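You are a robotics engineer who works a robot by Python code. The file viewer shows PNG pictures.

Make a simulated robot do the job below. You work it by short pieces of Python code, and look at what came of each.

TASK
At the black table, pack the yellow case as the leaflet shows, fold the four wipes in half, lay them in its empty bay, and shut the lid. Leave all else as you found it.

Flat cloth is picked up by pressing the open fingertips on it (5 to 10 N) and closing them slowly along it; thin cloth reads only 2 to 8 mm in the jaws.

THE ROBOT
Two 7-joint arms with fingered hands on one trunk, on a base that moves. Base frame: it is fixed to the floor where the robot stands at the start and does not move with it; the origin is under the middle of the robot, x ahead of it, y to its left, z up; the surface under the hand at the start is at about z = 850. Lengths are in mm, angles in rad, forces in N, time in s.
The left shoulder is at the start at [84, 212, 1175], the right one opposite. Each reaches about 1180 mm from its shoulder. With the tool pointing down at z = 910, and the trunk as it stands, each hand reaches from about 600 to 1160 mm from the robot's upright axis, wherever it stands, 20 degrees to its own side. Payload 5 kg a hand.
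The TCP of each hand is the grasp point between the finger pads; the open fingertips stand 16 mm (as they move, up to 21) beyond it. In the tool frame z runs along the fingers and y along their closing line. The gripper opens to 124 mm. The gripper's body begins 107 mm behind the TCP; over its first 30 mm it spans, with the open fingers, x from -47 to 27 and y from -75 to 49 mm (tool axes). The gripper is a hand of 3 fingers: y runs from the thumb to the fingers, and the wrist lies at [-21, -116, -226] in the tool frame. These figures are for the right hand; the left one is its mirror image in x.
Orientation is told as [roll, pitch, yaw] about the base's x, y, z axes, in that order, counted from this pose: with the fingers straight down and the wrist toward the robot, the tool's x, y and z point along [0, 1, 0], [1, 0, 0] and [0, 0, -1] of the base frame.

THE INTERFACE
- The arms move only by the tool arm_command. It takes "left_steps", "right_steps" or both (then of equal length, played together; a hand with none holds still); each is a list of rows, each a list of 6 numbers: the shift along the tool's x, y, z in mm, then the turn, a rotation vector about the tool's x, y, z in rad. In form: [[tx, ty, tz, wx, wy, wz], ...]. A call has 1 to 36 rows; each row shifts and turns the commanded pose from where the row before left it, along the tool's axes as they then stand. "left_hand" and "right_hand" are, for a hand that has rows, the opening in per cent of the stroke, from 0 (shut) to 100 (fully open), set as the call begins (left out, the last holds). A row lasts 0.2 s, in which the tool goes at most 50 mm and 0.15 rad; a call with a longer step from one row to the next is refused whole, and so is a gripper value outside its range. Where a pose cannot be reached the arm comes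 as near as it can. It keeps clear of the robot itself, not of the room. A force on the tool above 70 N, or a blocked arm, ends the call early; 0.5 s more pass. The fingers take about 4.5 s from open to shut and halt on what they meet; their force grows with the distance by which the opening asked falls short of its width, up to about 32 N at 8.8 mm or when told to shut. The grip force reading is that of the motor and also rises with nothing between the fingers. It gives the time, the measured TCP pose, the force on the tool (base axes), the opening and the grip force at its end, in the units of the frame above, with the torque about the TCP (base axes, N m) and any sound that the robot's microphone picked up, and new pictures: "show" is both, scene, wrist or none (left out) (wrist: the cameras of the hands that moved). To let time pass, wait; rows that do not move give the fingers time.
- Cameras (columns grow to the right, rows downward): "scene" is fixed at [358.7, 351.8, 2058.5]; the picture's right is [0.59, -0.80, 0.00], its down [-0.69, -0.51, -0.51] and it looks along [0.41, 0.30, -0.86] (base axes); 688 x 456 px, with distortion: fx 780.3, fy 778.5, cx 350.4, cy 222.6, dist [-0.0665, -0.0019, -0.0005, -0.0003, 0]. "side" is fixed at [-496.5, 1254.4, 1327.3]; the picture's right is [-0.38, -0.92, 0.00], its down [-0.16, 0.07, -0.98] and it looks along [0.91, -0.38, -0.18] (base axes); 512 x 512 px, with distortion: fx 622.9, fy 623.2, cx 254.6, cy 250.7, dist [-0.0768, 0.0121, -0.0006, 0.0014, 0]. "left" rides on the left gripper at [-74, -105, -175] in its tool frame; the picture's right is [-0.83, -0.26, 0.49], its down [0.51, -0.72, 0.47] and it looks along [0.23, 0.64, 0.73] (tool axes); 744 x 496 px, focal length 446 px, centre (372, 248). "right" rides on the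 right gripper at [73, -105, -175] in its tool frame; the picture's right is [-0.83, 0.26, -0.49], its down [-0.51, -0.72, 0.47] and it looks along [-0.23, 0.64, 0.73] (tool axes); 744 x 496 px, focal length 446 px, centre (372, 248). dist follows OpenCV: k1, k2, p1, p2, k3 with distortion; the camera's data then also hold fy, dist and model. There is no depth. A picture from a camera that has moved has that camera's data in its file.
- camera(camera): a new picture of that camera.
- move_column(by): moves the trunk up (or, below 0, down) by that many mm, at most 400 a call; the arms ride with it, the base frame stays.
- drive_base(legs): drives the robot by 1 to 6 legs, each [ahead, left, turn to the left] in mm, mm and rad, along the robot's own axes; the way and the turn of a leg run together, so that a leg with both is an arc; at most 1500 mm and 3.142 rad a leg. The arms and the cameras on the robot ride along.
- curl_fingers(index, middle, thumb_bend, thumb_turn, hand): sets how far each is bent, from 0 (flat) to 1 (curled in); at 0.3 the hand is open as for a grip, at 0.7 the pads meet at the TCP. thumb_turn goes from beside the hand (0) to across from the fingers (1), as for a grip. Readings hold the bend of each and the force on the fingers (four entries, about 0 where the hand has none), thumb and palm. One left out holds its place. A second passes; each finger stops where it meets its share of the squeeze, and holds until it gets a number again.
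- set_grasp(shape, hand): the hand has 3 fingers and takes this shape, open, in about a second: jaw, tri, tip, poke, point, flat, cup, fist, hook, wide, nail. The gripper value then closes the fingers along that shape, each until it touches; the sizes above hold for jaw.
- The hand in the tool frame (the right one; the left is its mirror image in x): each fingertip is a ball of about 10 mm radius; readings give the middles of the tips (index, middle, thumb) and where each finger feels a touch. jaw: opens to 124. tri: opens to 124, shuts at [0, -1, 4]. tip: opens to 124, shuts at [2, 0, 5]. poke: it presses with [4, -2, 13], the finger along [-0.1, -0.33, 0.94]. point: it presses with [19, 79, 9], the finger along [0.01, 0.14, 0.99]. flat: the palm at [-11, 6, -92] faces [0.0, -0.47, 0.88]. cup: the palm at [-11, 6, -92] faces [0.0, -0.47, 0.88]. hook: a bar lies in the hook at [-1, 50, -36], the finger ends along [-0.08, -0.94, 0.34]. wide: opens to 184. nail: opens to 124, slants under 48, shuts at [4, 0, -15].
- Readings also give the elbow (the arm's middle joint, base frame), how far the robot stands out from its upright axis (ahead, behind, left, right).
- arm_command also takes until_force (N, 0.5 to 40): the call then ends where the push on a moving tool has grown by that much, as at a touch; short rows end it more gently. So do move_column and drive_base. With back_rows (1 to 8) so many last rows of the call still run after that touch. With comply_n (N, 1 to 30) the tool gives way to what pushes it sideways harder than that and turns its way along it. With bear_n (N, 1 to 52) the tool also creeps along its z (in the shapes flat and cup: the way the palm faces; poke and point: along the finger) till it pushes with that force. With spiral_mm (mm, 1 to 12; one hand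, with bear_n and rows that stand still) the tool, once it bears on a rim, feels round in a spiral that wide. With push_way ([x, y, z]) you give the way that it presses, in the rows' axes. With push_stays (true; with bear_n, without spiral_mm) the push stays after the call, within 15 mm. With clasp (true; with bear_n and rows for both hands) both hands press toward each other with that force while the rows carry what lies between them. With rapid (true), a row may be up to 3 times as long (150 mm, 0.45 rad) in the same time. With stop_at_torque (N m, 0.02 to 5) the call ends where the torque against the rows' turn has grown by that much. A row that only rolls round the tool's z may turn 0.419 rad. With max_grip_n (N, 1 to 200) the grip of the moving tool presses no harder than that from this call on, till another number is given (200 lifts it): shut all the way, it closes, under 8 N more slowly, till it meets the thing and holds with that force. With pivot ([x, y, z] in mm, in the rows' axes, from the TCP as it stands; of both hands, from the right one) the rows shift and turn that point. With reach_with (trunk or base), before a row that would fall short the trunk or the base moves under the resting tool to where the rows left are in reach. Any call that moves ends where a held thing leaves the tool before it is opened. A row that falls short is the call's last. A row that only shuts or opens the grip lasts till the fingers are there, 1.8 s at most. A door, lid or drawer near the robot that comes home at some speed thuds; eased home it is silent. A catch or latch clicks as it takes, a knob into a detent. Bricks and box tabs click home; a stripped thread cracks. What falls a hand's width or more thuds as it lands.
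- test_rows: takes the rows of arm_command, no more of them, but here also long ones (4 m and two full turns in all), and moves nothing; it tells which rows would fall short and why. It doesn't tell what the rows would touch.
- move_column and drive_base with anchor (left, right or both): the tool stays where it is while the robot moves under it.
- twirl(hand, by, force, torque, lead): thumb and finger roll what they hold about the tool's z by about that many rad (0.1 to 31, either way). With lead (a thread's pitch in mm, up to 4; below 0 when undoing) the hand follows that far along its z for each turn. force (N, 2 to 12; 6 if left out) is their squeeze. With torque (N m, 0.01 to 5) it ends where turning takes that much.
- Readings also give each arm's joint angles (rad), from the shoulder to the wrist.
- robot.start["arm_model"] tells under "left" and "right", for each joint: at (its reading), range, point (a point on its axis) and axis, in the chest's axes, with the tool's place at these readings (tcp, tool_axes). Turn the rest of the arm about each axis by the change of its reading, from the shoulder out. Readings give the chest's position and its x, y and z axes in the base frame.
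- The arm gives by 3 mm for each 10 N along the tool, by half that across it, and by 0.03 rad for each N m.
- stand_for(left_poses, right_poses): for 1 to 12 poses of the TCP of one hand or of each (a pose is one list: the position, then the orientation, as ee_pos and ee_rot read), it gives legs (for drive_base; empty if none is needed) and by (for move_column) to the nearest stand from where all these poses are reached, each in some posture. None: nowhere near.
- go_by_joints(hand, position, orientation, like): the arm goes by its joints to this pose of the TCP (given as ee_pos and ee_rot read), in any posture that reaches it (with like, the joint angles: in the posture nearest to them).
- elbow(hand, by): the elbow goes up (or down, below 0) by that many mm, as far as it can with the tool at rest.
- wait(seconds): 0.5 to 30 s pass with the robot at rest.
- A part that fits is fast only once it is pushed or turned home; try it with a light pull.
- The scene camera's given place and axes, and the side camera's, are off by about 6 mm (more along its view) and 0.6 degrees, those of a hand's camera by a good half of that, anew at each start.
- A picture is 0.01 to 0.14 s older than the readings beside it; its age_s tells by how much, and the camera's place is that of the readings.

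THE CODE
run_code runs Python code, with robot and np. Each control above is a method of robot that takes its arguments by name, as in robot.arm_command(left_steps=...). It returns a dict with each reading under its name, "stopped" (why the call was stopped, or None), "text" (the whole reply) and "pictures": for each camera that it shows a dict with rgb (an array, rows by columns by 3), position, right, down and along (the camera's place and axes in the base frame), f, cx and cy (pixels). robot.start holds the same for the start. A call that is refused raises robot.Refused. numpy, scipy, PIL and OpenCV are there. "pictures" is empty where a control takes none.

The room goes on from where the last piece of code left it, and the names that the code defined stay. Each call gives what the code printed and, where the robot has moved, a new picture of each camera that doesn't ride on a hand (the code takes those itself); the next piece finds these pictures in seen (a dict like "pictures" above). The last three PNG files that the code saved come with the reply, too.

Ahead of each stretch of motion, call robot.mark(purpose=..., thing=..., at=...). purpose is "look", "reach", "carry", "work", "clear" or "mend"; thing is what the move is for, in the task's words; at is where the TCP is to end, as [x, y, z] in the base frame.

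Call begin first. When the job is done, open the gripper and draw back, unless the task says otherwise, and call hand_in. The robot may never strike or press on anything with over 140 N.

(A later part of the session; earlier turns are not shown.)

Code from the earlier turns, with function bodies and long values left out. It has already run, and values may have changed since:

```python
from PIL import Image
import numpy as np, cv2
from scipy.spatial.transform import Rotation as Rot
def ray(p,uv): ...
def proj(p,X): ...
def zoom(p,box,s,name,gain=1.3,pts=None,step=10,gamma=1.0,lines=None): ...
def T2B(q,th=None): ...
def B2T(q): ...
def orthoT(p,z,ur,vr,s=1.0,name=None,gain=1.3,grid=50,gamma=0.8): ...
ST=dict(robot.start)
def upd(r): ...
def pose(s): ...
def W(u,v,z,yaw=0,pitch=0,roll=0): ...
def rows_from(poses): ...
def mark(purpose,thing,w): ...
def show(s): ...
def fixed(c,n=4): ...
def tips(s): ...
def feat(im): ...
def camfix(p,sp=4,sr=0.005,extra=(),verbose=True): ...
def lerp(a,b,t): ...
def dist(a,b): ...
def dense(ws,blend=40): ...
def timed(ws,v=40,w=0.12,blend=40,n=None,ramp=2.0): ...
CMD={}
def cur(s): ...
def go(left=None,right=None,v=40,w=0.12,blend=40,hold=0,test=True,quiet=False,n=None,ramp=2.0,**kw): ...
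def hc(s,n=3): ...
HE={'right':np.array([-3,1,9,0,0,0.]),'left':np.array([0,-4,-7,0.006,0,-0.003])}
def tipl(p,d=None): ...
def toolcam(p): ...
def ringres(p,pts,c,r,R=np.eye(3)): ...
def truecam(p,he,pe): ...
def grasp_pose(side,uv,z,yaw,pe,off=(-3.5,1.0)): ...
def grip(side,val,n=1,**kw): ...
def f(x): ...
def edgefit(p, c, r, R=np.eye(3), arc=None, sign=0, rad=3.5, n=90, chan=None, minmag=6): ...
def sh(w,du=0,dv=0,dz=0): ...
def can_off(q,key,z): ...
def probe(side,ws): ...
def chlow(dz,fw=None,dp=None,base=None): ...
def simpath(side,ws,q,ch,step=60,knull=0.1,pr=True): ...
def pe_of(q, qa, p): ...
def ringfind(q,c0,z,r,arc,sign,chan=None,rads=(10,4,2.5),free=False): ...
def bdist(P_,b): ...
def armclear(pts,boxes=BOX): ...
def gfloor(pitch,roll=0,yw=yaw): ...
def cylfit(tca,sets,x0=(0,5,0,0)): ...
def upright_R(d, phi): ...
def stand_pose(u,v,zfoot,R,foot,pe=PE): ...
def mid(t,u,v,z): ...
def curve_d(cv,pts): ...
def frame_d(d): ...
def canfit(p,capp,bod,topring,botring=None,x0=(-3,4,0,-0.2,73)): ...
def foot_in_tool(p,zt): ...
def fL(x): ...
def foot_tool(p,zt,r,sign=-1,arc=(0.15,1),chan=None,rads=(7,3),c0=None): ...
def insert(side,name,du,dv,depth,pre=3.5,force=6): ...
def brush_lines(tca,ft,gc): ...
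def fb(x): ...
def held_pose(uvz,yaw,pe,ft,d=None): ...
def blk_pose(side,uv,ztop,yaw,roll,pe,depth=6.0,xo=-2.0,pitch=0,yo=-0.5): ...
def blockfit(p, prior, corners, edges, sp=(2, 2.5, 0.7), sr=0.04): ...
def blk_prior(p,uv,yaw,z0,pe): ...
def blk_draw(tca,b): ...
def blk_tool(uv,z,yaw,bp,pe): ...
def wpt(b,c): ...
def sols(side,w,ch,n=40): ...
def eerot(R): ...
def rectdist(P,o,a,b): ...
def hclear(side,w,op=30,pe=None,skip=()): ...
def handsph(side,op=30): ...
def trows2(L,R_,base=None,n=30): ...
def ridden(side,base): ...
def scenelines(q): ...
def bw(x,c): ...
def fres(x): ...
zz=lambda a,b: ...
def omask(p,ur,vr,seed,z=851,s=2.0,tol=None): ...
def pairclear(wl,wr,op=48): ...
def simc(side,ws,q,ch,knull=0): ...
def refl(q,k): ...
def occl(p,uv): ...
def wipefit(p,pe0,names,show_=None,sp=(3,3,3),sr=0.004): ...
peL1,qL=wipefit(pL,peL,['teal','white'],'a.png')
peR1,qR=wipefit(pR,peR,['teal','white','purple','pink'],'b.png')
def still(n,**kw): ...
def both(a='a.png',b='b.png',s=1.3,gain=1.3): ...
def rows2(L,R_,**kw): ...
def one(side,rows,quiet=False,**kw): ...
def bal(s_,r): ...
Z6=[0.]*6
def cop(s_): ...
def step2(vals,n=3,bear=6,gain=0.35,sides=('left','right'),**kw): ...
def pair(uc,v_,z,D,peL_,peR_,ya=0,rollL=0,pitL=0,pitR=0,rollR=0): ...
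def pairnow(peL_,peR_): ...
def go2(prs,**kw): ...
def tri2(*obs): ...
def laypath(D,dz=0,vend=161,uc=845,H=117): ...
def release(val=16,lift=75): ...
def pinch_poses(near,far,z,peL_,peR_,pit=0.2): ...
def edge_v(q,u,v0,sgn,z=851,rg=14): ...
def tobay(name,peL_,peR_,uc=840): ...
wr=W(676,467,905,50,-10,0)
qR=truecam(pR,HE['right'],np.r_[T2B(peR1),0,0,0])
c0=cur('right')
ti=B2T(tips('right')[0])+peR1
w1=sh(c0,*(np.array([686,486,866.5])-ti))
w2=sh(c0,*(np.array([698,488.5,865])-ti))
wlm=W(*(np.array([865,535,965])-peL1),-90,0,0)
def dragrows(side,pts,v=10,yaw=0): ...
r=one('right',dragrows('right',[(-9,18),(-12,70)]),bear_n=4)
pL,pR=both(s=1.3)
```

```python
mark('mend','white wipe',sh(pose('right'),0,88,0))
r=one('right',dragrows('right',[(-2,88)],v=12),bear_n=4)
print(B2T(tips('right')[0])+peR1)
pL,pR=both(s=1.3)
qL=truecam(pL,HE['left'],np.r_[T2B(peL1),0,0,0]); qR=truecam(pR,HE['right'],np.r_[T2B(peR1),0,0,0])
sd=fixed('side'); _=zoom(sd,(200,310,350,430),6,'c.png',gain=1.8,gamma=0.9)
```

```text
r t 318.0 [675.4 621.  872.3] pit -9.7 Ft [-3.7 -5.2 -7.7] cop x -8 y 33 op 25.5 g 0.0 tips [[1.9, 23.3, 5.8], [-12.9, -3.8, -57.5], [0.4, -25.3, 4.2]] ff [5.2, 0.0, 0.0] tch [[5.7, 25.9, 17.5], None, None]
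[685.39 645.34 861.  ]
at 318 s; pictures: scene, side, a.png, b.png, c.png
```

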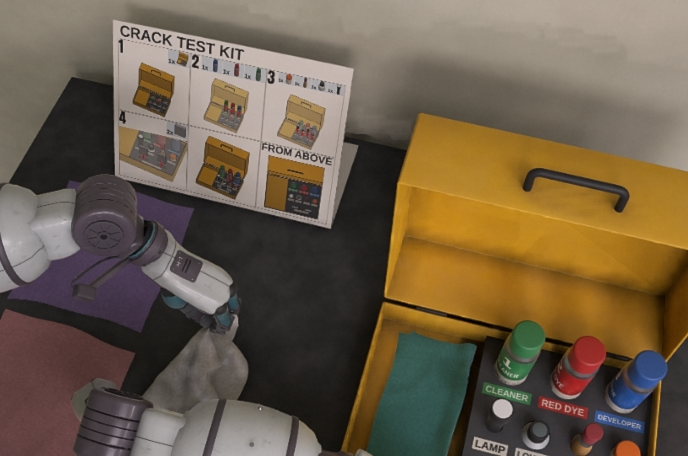

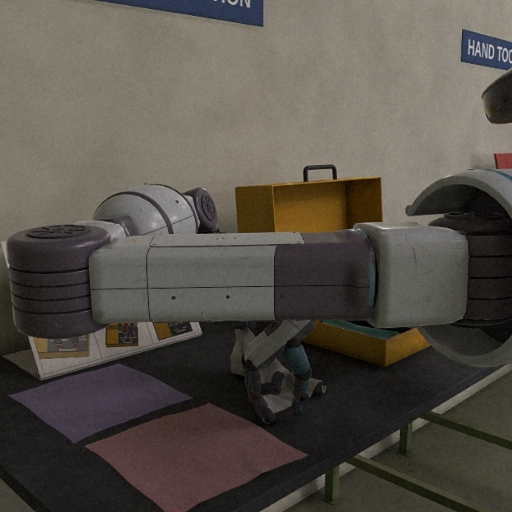

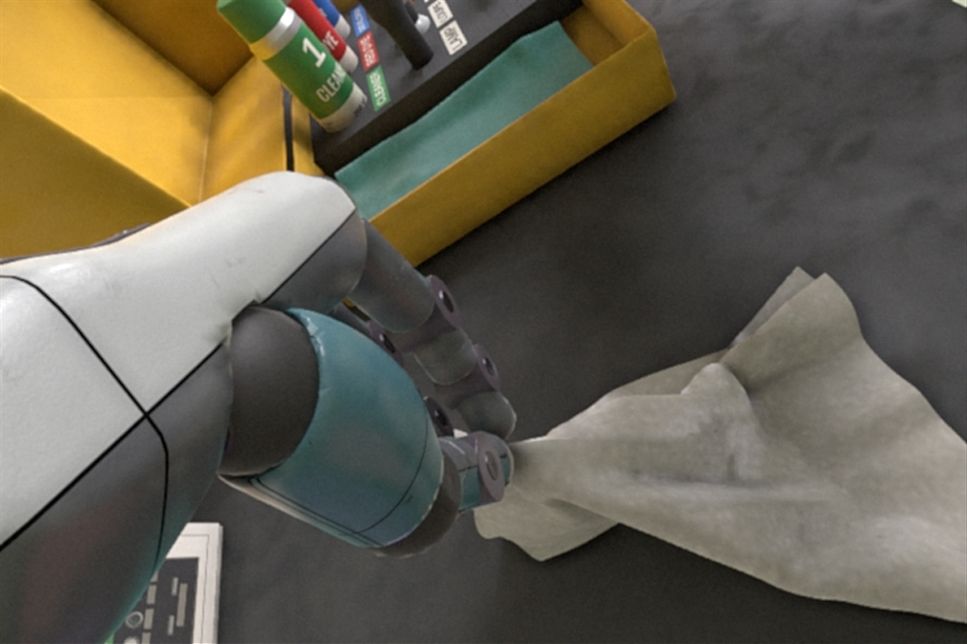

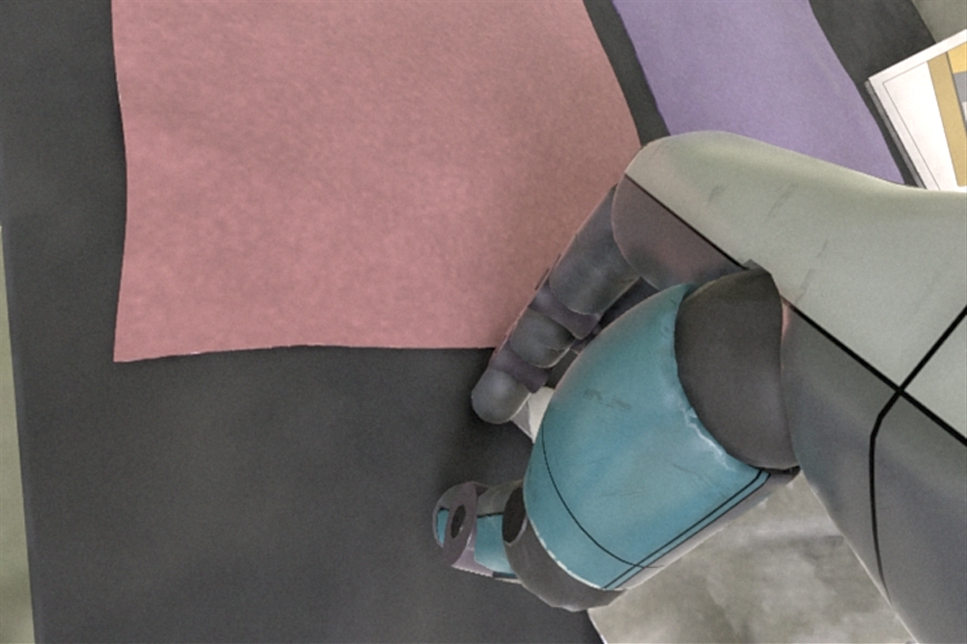

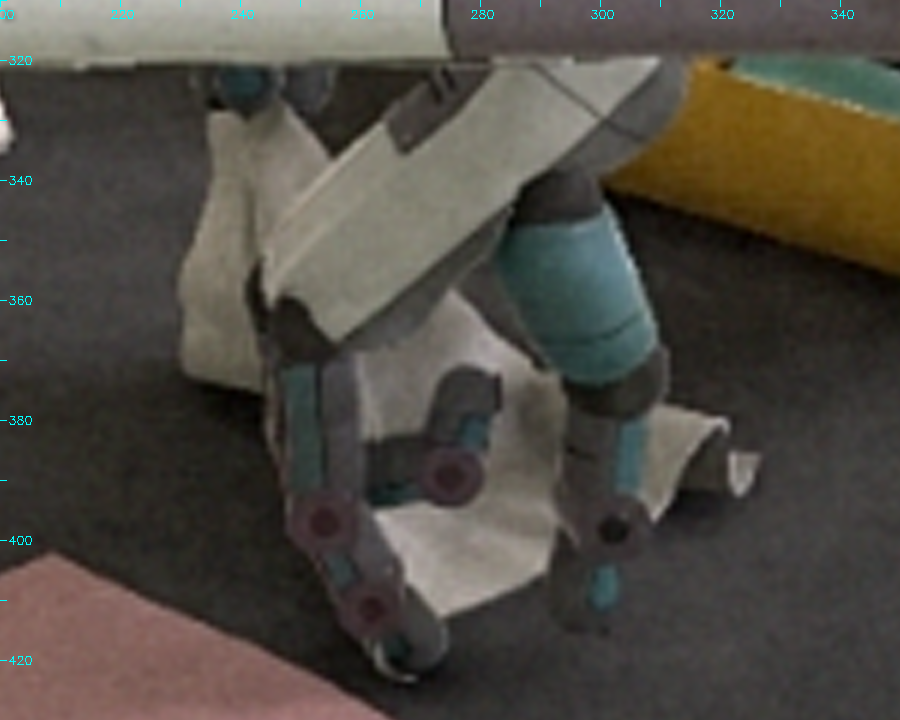

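```python
c0=cur('right')
wr=W(*(np.array([728,530,905])-peR1),90,0,0); wlm=W(*(np.array([900,535,903])-peL1),-90,0,0)
mark('mend','white wipe',wr)
r=go(right=[sh(c0,0,-2,18),sh(c0,5,-25,50),wr],left=[wlm],v=22,blend=15,right_hand=47,quiet=True); bal('right',r); bal('left',r)
pL=hc('left',3); pR=hc('right',3)
qL=truecam(pL,HE['left'],np.r_[T2B(peL1),0,0,0]); qR=truecam(pR,HE['right'],np.r_[T2B(peR1),0,0,0])
a=orthoT(qL,852,(650,960),(400,700),2.2,None,grid=25); b=orthoT(qR,852,(650,960),(400,700),2.2,None,grid=25)
Image.fromarray(np.hstack([b,a])).save('a.png')
_=zoom(pR,(0,0,744,496),1.4,'b.png',gain=1.2,gamma=1,step=0)
sd=fixed('side'); _=zoom(sd,(200,310,350,430),6,'c.png',gain=1.8,gamma=0.9)
```

```text
> left joints allow a turn about the tool's z of: [2.618, -1.222]
  > right joints allow a turn about the tool's z of: [2.793, -1.92]
r t 320.5 [730.7 525.7 903.5] pit -0.2 Ft [0.5 0.1 0.4] cop x nan y nan op 57.4 g 0.2 tips [[-0.2, 39.1, 5.6], [-12.9, -3.8, -57.5], [-0.2, -40.1, 4.3]] ff [0.0, 0.0, 0.0] tch None
l t 320.5 [899.6 529.4 900.3] pit -0.2 Ft [ 0.2  0.1 -0.3] cop x nan y nan op 1.9 g 13.1 tips [[-8.7, 11.9, 3.4], [15.1, -1.5, 2.9], [-2.0, -4.4, 0.2]] ff [0.1, 0.1, 0.0] tch None
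at 321 s; pictures: scene, side, a.png, b.png, c.png
```

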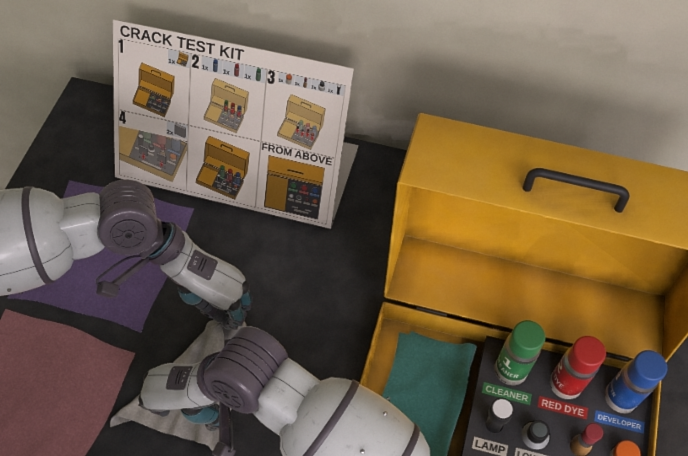

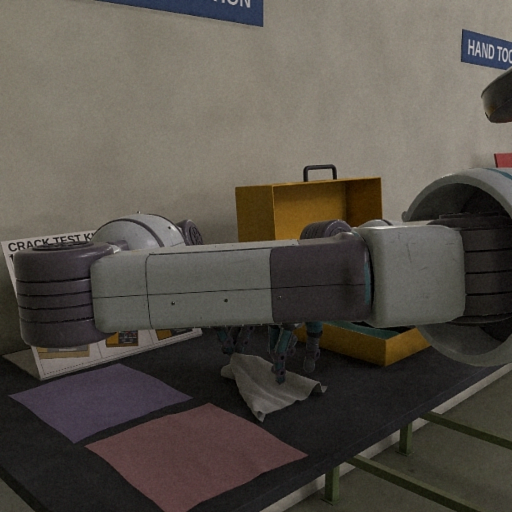

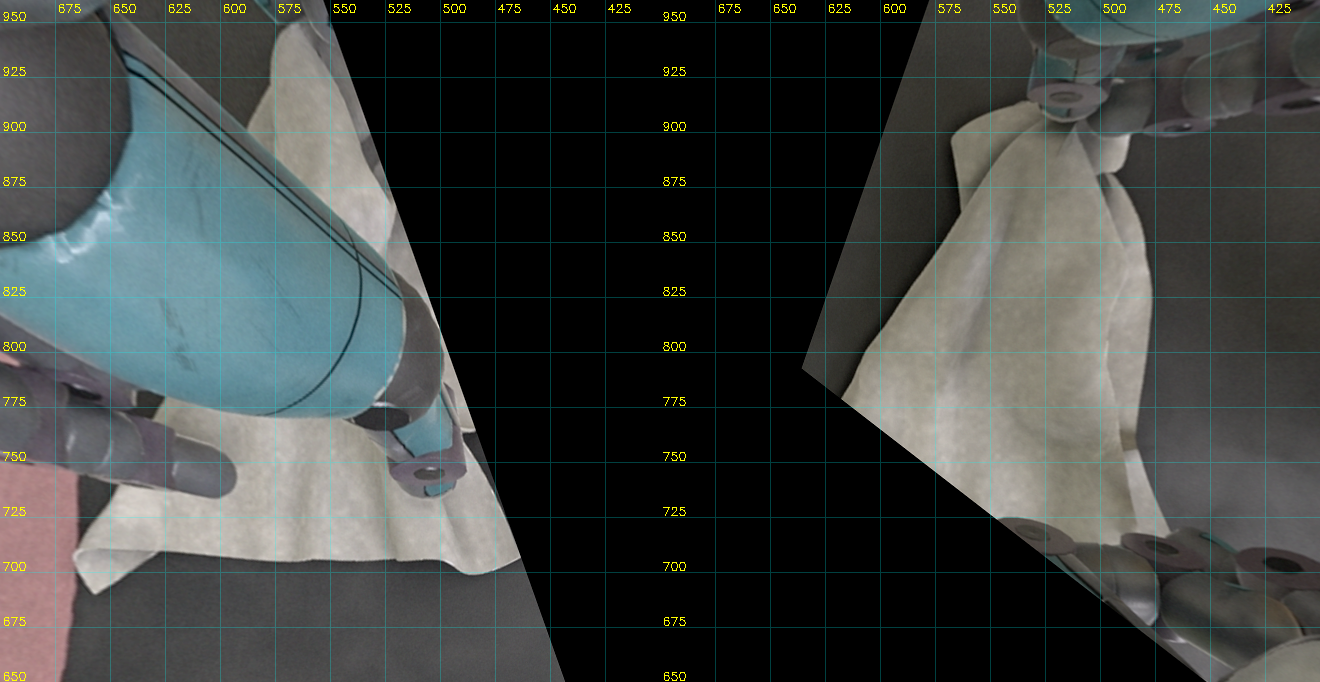

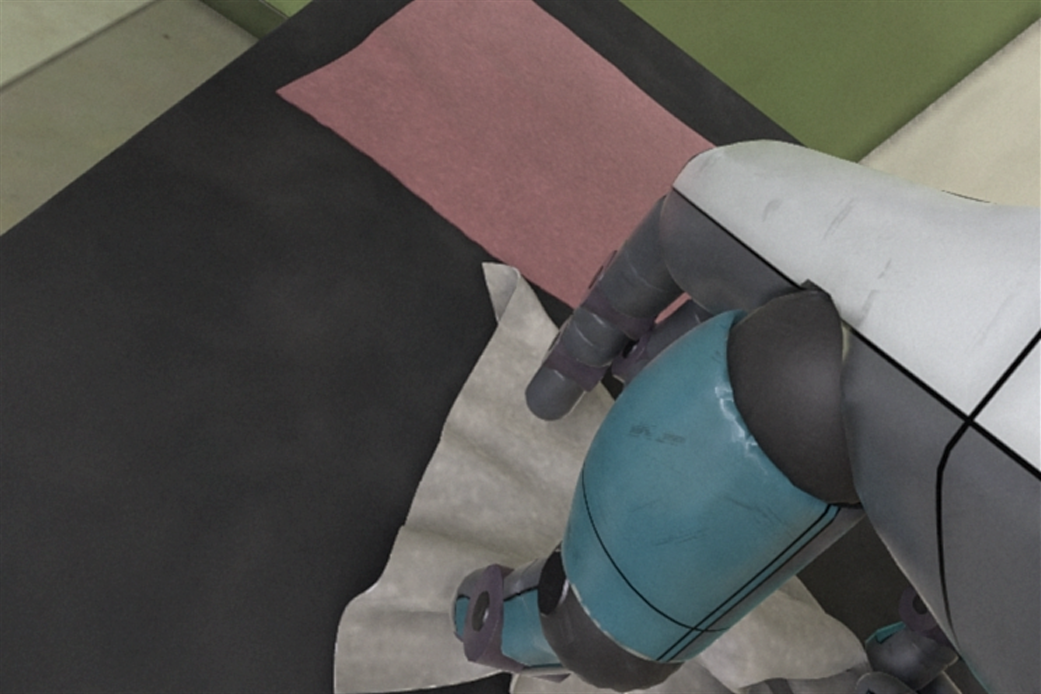

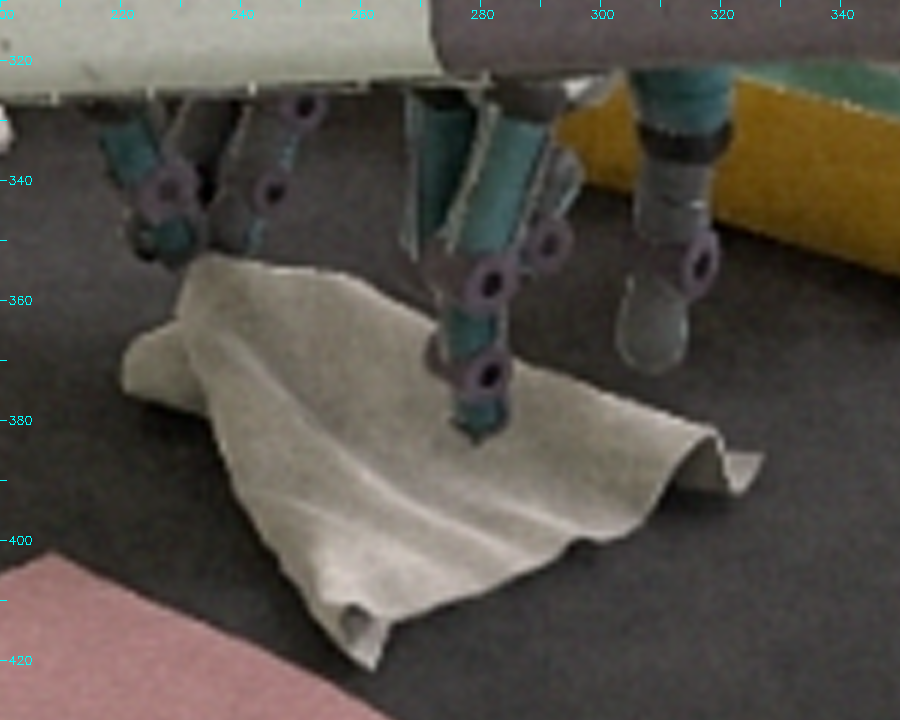

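```python
wr=W(*(np.array([731,538,870])-peR1),90,0.3,0)
mark('mend','white wipe',wr)
r=go(right=[sh(wr,0,0,15),wr],v=14,blend=8,quiet=True)
S_=('right',)
r=step2(None,5,bear=6,sides=S_)
for i in range(2):
    if abs(cop('right')+3)>16: r=step2(None,2,bear=6,sides=S_)
r=step2(0,5,bear=6,gain=0.2,max_grip_n=7,sides=S_)
r=step2(None,4,bear=5,gain=0.2,sides=S_)
pL,pR=both(s=1.3)
sd=fixed('side'); _=zoom(sd,(200,310,350,430),6,'c.png',gain=1.8,gamma=0.9)
```

```text
> right joints allow a turn about the tool's z of: [2.967, -1.745]
r t 324.0 [733.8 531.8 867.6] pit 0.2 Ft [-0.6  0.2 -6.4] cop x -22 y -22 op 58.8 g 0.1 tips [[-0.2, 39.1, 5.6], [-12.9, -3.8, -57.5], [0.2, -40.0, 2.9]] ff [0.0, 0.1, 0.1] tch None
r t 324.9 [733.6 532.  867.6] pit 0.1 Ft [ 0.1 -0.2 -6.4] cop x -17 y -5 op 58.8 g 0.1 tips [[-0.2, 39.1, 5.6], [-12.9, -3.8, -57.5], [0.2, -40.0, 2.9]] ff [0.0, 0.0, 0.1] tch None
r t 329.6 [733.9 531.  867.4] pit -0.1 Ft [ 0.  -2.8 -6.9] cop x -2 y -28 op 7.0 g 7.1 tips [[5.0, -2.8, 2.1], [-13.5, -2.5, -70.6], [0.3, -26.5, 3.3]] ff [0.0, 0.0, 1.0] tch [None, None, [5.2, -31.4, 15.9]]
r t 330.5 [733.8 531.2 867.3] pit -0.3 Ft [-0.2 -1.1 -3.5] cop x -9 y -33 op 7.4 g 6.9 tips [[5.0, -2.8, 2.1], [-13.5, -2.5, -70.6], [-0.5, -25.3, 3.2]] ff [0.0, 0.0, 0.2] tch None
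at 331 s; pictures: scene, side, a.png, b.png, c.png
```

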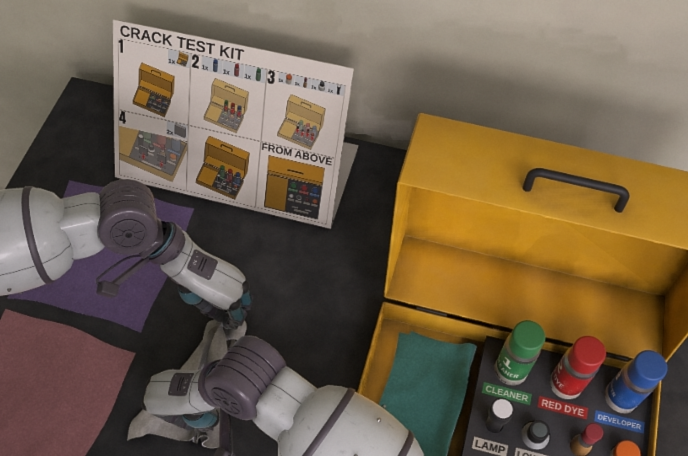

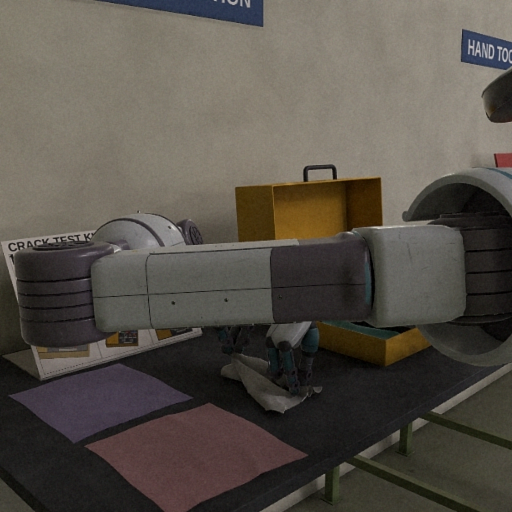

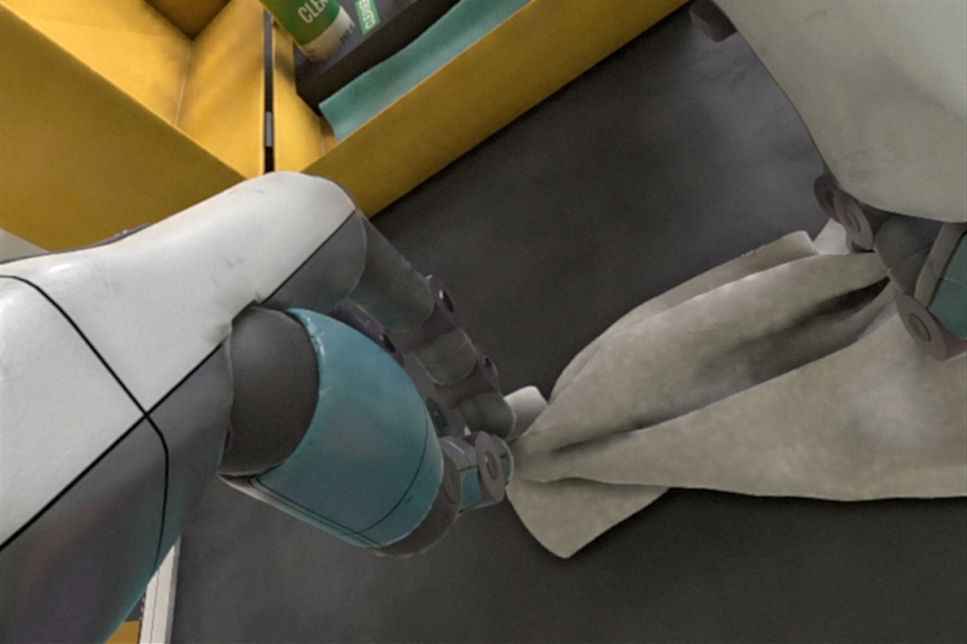

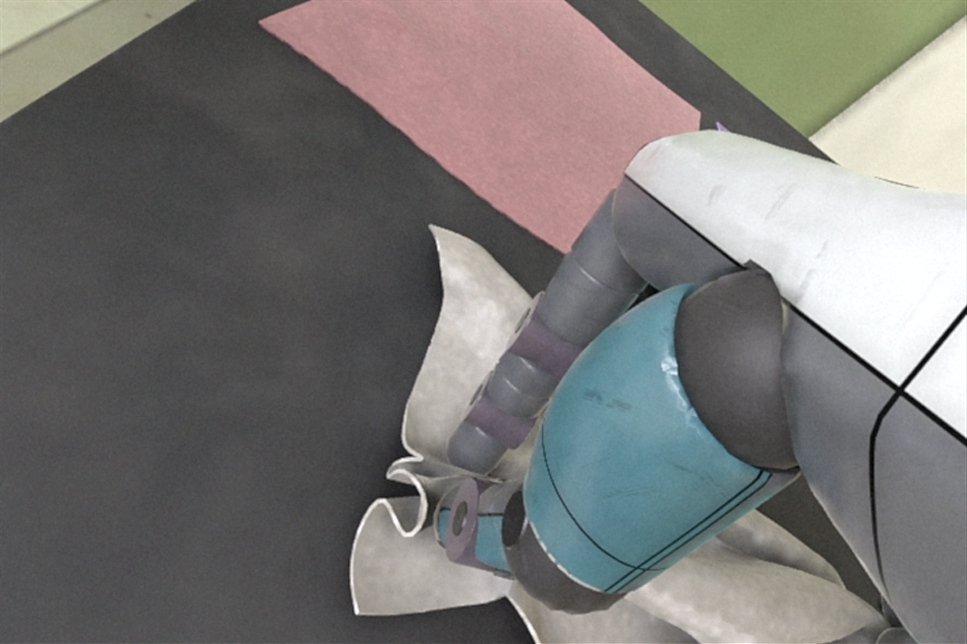

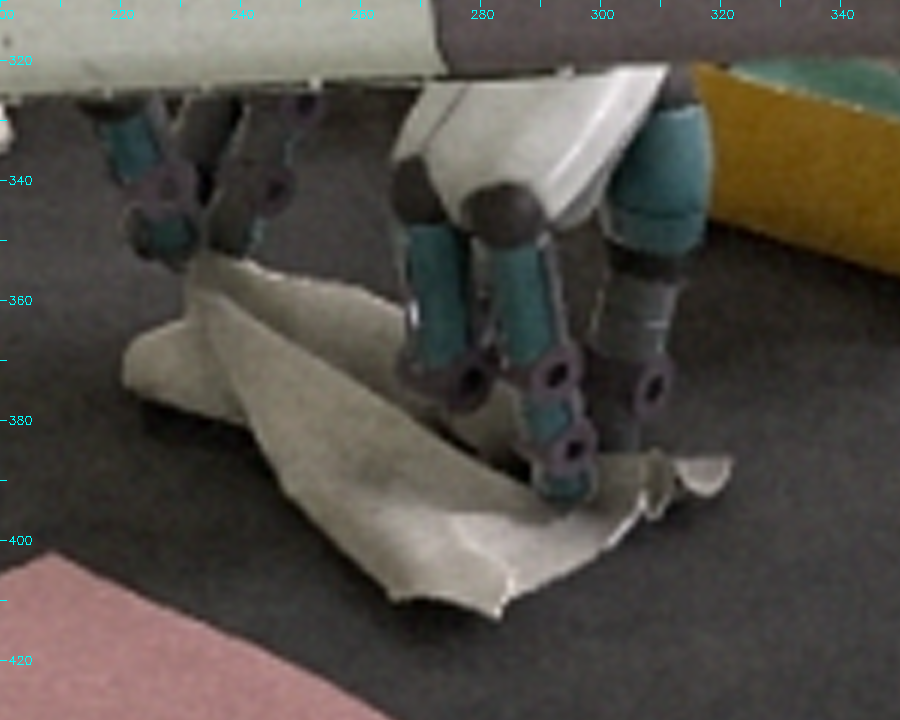

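```python
r=one('right',[Z6]*4,bear_n=2,right_hand=0,max_grip_n=15)
cL=pose('left'); cR=pose('right')
tp=np.array(ST['right_fingertips']); off=(tp[0]+tp[2])/2; print('pinch offset',off)
pr_=B2T(cR[0]+cR[1]@off)+peR1; print(pr_)
wr1=sh(cR,0,0,40); wl1=sh(cL,0,-4,8)
wr2=W(*(np.array([728,528-off[1],1010])-peR1),90,0,0); wl2=W(*(np.array([908,528,1010])-peL1),-90,0,0)
mark('mend','white wipe',wr2)
r=go(left=[wl1,wl2],right=[wr1,wr2],v=16,blend=20,quiet=True); bal('left',r); bal('right',r)
pL,pR=both(s=1.3)
sd=fixed('side'); _=zoom(sd,(200,290,350,410),6,'c.png',gain=1.8,gamma=0.9)
```

```text
r t 331.5 [734.  531.3 867.3] pit -0.2 Ft [-0.5 -0.4 -2.5] cop x -22 y -20 op 2.2 g 15.0 tips [[8.4, -4.8, 2.3], [-13.5, -2.5, -70.6], [1.0, -22.8, 2.9]] ff [0.0, 0.1, 0.1] tch None
pinch offset [  4.7 -13.8   2.6]
[726.6  523.77 863.06]
  > left joints allow a turn about the tool's z of: [2.618, -1.222]
  > right joints allow a turn about the tool's z of: [3.316, -1.745]
l t 334.1 [ 907.6  523.2 1007.5] pit 0.1 Ft [-0.3  0.1 -0. ] cop x nan y nan op 1.9 g 14.0 tips [[-8.7, 11.9, 3.4], [15.1, -1.5, 2.9], [-2.0, -4.4, 0.2]] ff [0.0, 0.0, 0.0] tch None
r t 334.1 [ 730.3  535.7 1011.2] pit -0.1 Ft [-0.1  0.4  0.6] cop x nan y nan op 2.2 g 14.9 tips [[8.4, -4.8, 2.3], [-13.5, -2.5, -70.6], [1.0, -22.8, 2.9]] ff [0.0, 0.1, 0.0] tch None
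at 336 s; pictures: scene, side, a.png, b.png, c.png
```

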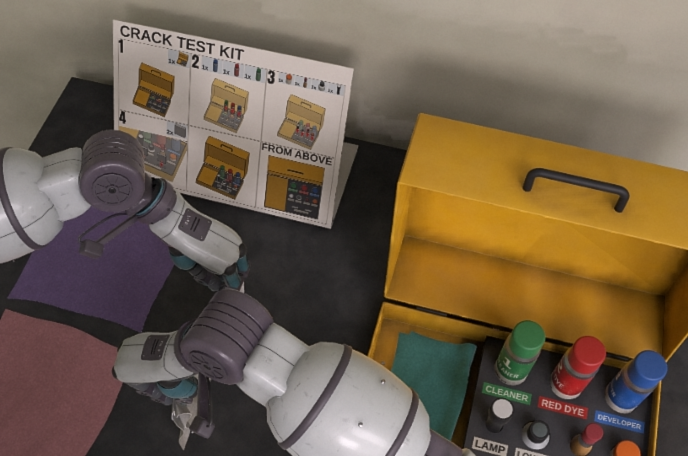

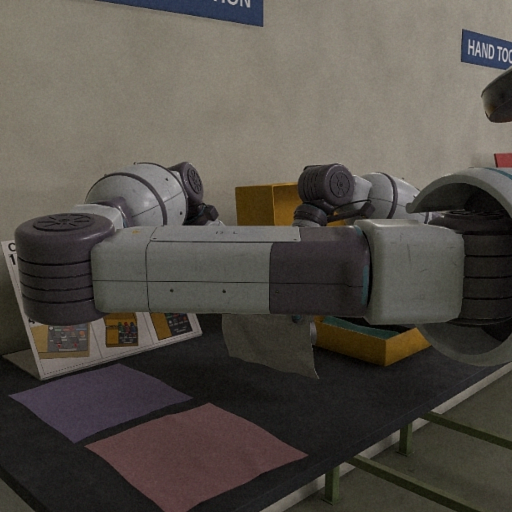

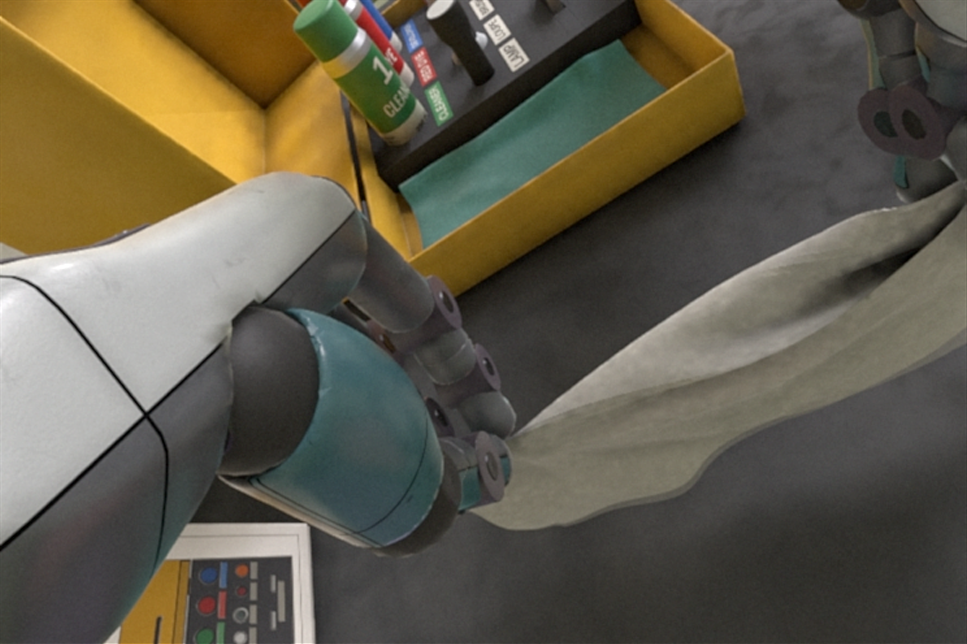

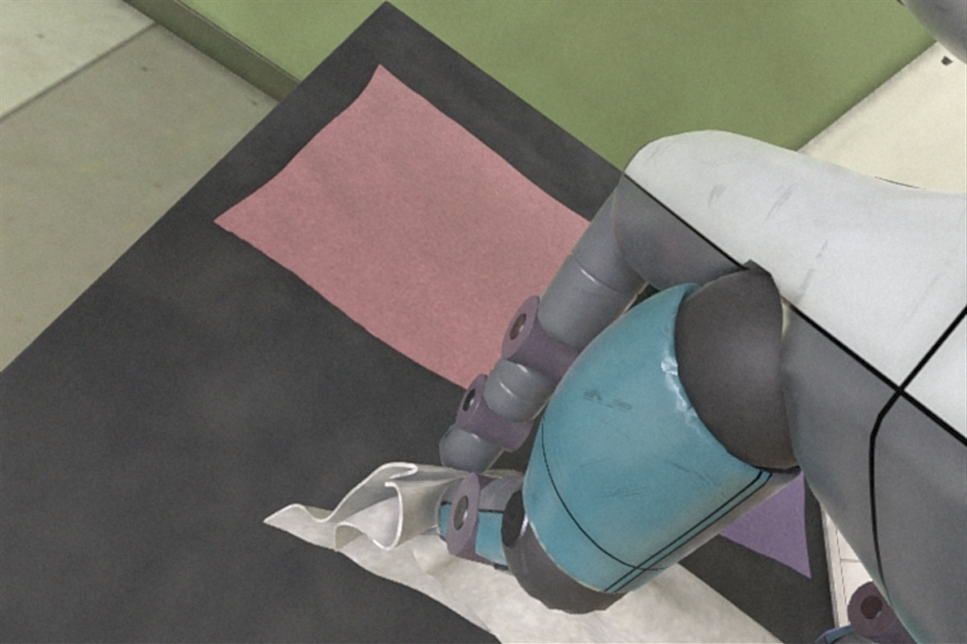

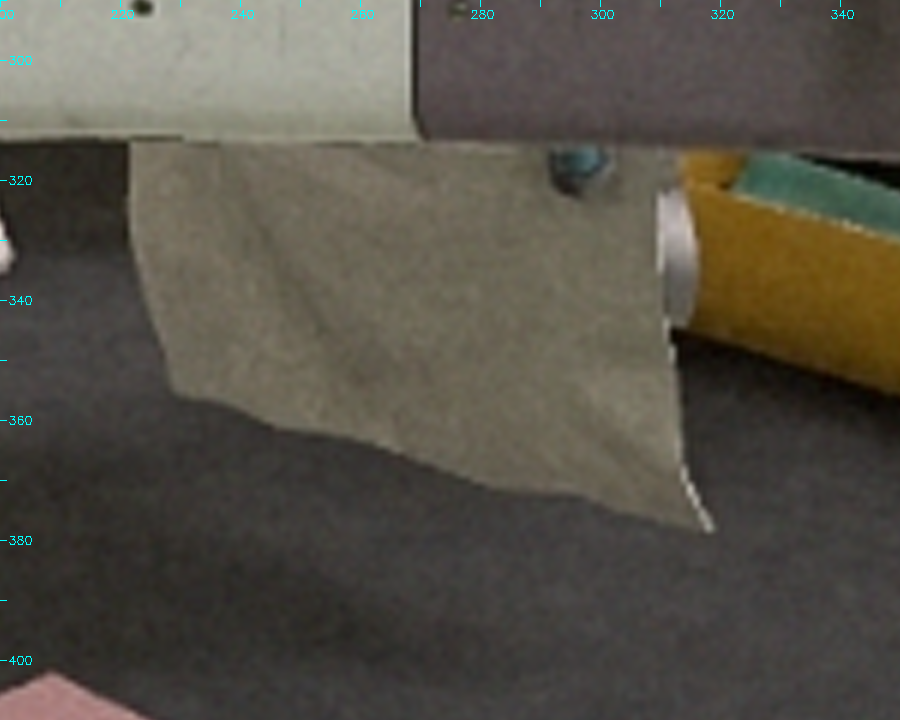

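```python
pR=hc('right',5); pL=hc('left',4); sd=fixed('side',8); sc=fixed('scene',4)
qL=truecam(pL,HE['left'],np.r_[T2B(peL1),0,0,0]); qR=truecam(pR,HE['right'],np.r_[T2B(peR1),0,0,0])
_=zoom(pR,(190,330,400,470),6,'a.png',gain=1.15,gamma=1.2)
_=zoom(sd,(285,305,335,385),11,'b.png',gain=2.0,gamma=0.9)
_=zoom(sc,(150,380,230,456),10,'c.png',gain=1.5,gamma=0.9)
print('left near corner',tri2((sd,(318.5,378.7)),(qR,(263/1.3,521/1.3))))
o,d=ray(qR,(336/1.3,549/1.3)); print([B2T(o+d*(z-o[2])/d[2]).round() for z in (890,910,930,950,970)])
```

```text
left near corner (array([680.3, 519.6, 893.6]), [0.6, 0.6])
[array([717., 523., 890.]), array([712., 517., 910.]), array([708., 512., 930.]), array([704., 506., 950.]), array([700., 501., 970.])]
at 336 s; pictures: a.png, b.png, c.png
```

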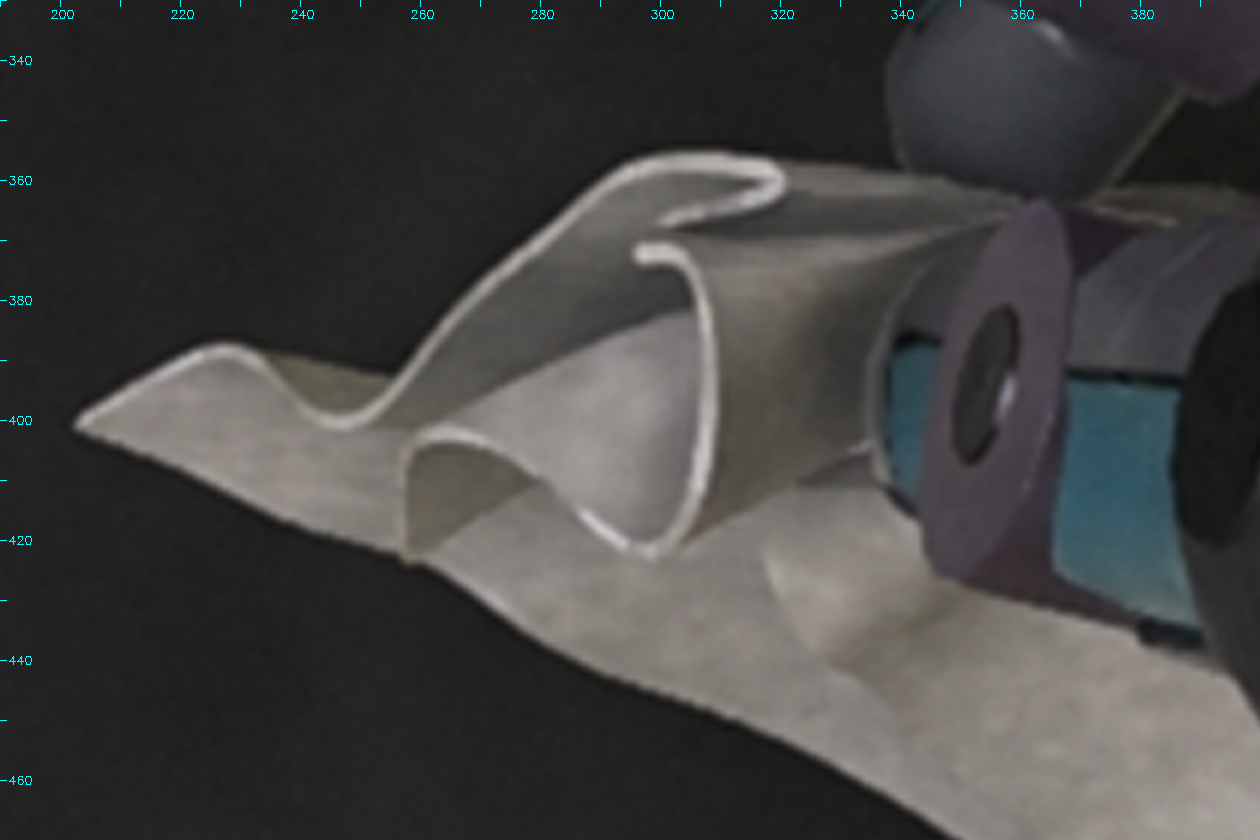

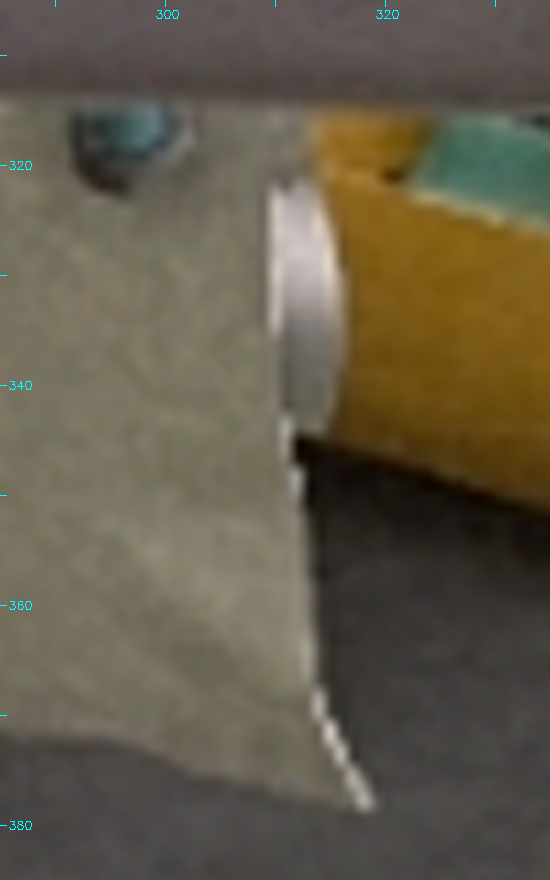

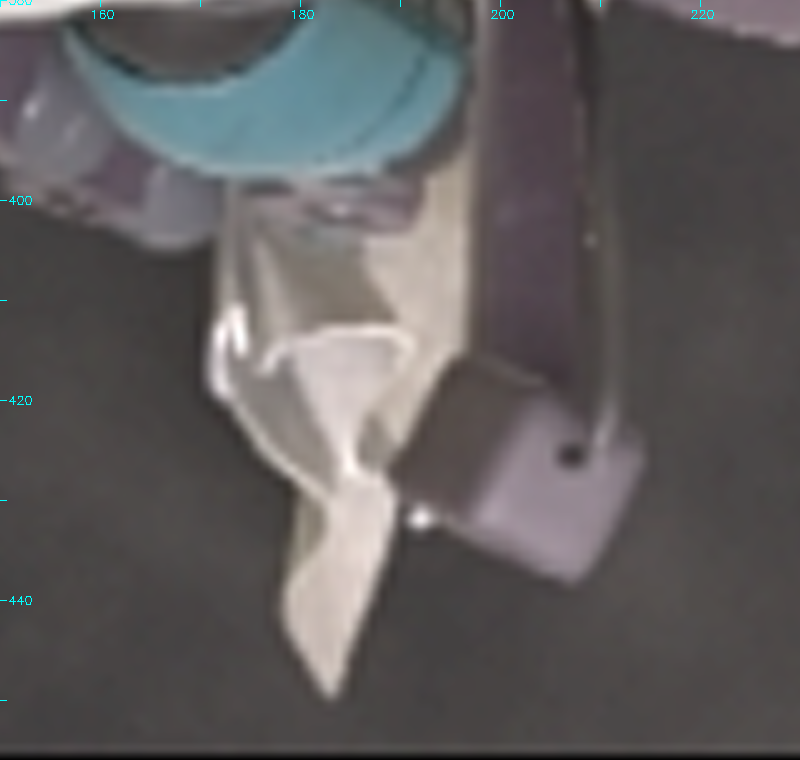

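```python
offv=-13.8
def RP(u,v_,z,yaw=90,pit=0): return W(*(np.array([u+4.7,v_-offv,z+2.6])-peR1),yaw,pit,0)
def LP(u,v_,z): return W(*(np.array([u,v_,z+2.5])-peL1),-90,0,0)
Rp=[RP(727,625,1000),RP(727,632,970),RP(727,605,945),RP(727,565,910),RP(727,566,895),RP(727,578,872)]
Lp=[LP(903,610,1010),LP(898,612,1005),LP(893,595,1000),LP(880,570,990),LP(872,568,985),LP(862,565,980)]
print([pairclear(a,b,20) for a,b in zip(Lp,Rp)],[round(np.linalg.norm(a[0]-b[0])) for a,b in zip(Lp,Rp)])
def sync(prs,v=16):
    # both hands pass their waypoints together
    prs=[(cur('left'),cur('right'))]+list(prs)
    d=np.array([max(dist(a[0],b[0])[0],dist(a[1],b[1])[0],250*dist(a[1],b[1])[1],250*dist(a[0],b[0])[1]) for a,b in zip(prs[:-1],prs[1:])]); s_=np.r_[0,np.cumsum(d)]
    n=max(2,int(np.ceil(s_[-1]/v))+1); k=np.arange(n)+0.5; sp=np.minimum(1,np.minimum(k+0.25,n-k+0.25)/2.25); ts=np.cumsum(sp)/sp.sum()*s_[-1]
    out=[prs[0]]
    for t_ in ts:
        i=min(np.searchsorted(s_,t_,side='right')-1,len(d)-1); f=min(1,(t_-s_[i])/d[i]); out.append((lerp(prs[i][0],prs[i+1][0],f),lerp(prs[i][1],prs[i+1][1],f)))
    return out
def gosync(prs,v=16,**kw):
    o=sync(prs,v); a=dict(left_steps=rows_from([x[0] for x in o]),right_steps=rows_from([x[1] for x in o]))
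    t_=robot.test_rows(**a)['text']
    if 'fall short' in t_: print('NOT RUN',t_); return None
    r=upd(robot.arm_command(**a,**kw))
    if r['stopped']: print('STOPPED',r['stopped']); CMD.clear()
    else: CMD['left'],CMD['right']=o[-1]
    bal('left',r); bal('right',r); return r
mark('mend','white wipe',Rp[-1])
r=gosync(list(zip(Lp,Rp)),v=16)
if r['stopped'] is None:
    c0=cur('right')
    r=upd(robot.arm_command(right_steps=rows_from([c0,c0,c0,c0]+timed([c0,sh(c0,-8,0,30),sh(c0,-40,-25,55)],14,0.1,15)[1:]),right_hand=25)); CMD.pop('right'); bal('right',r)
pL,pR=both(s=1.3)
sd=fixed('side'); _=zoom(sd,(200,310,350,430),6,'c.png',gain=1.8,gamma=0.9)
```

```text
[91, 90, 82, 71, 62, 45] [171, 170, 168, 164, 162, 166]
l t 339.8 [862.4 560.3 979.5] pit 0.1 Ft [0.1 0.1 0.1] cop x nan y nan op 1.9 g 14.2 tips [[-8.7, 11.9, 3.4], [15.1, -1.5, 2.9], [-2.0, -4.4, 0.2]] ff [0.0, 0.0, 0.0] tch None
r t 339.8 [733.9 585.8 874.7] pit -0.2 Ft [ 0.5  0.2 -0.2] cop x nan y nan op 2.2 g 14.9 tips [[8.4, -4.8, 2.3], [-13.5, -2.5, -70.6], [1.0, -22.8, 2.9]] ff [0.0, 0.0, 0.0] tch None
r t 343.4 [694.  560.9 930. ] pit -0.1 Ft [0.3 0.3 0.6] cop x nan y nan op 31.1 g 0.0 tips [[1.4, 25.8, 4.5], [-13.7, -3.9, -56.4], [-0.9, -27.1, 4.7]] ff [0.0, 0.0, 0.0] tch None
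at 343 s; pictures: scene, side, a.png, b.png, c.png
```

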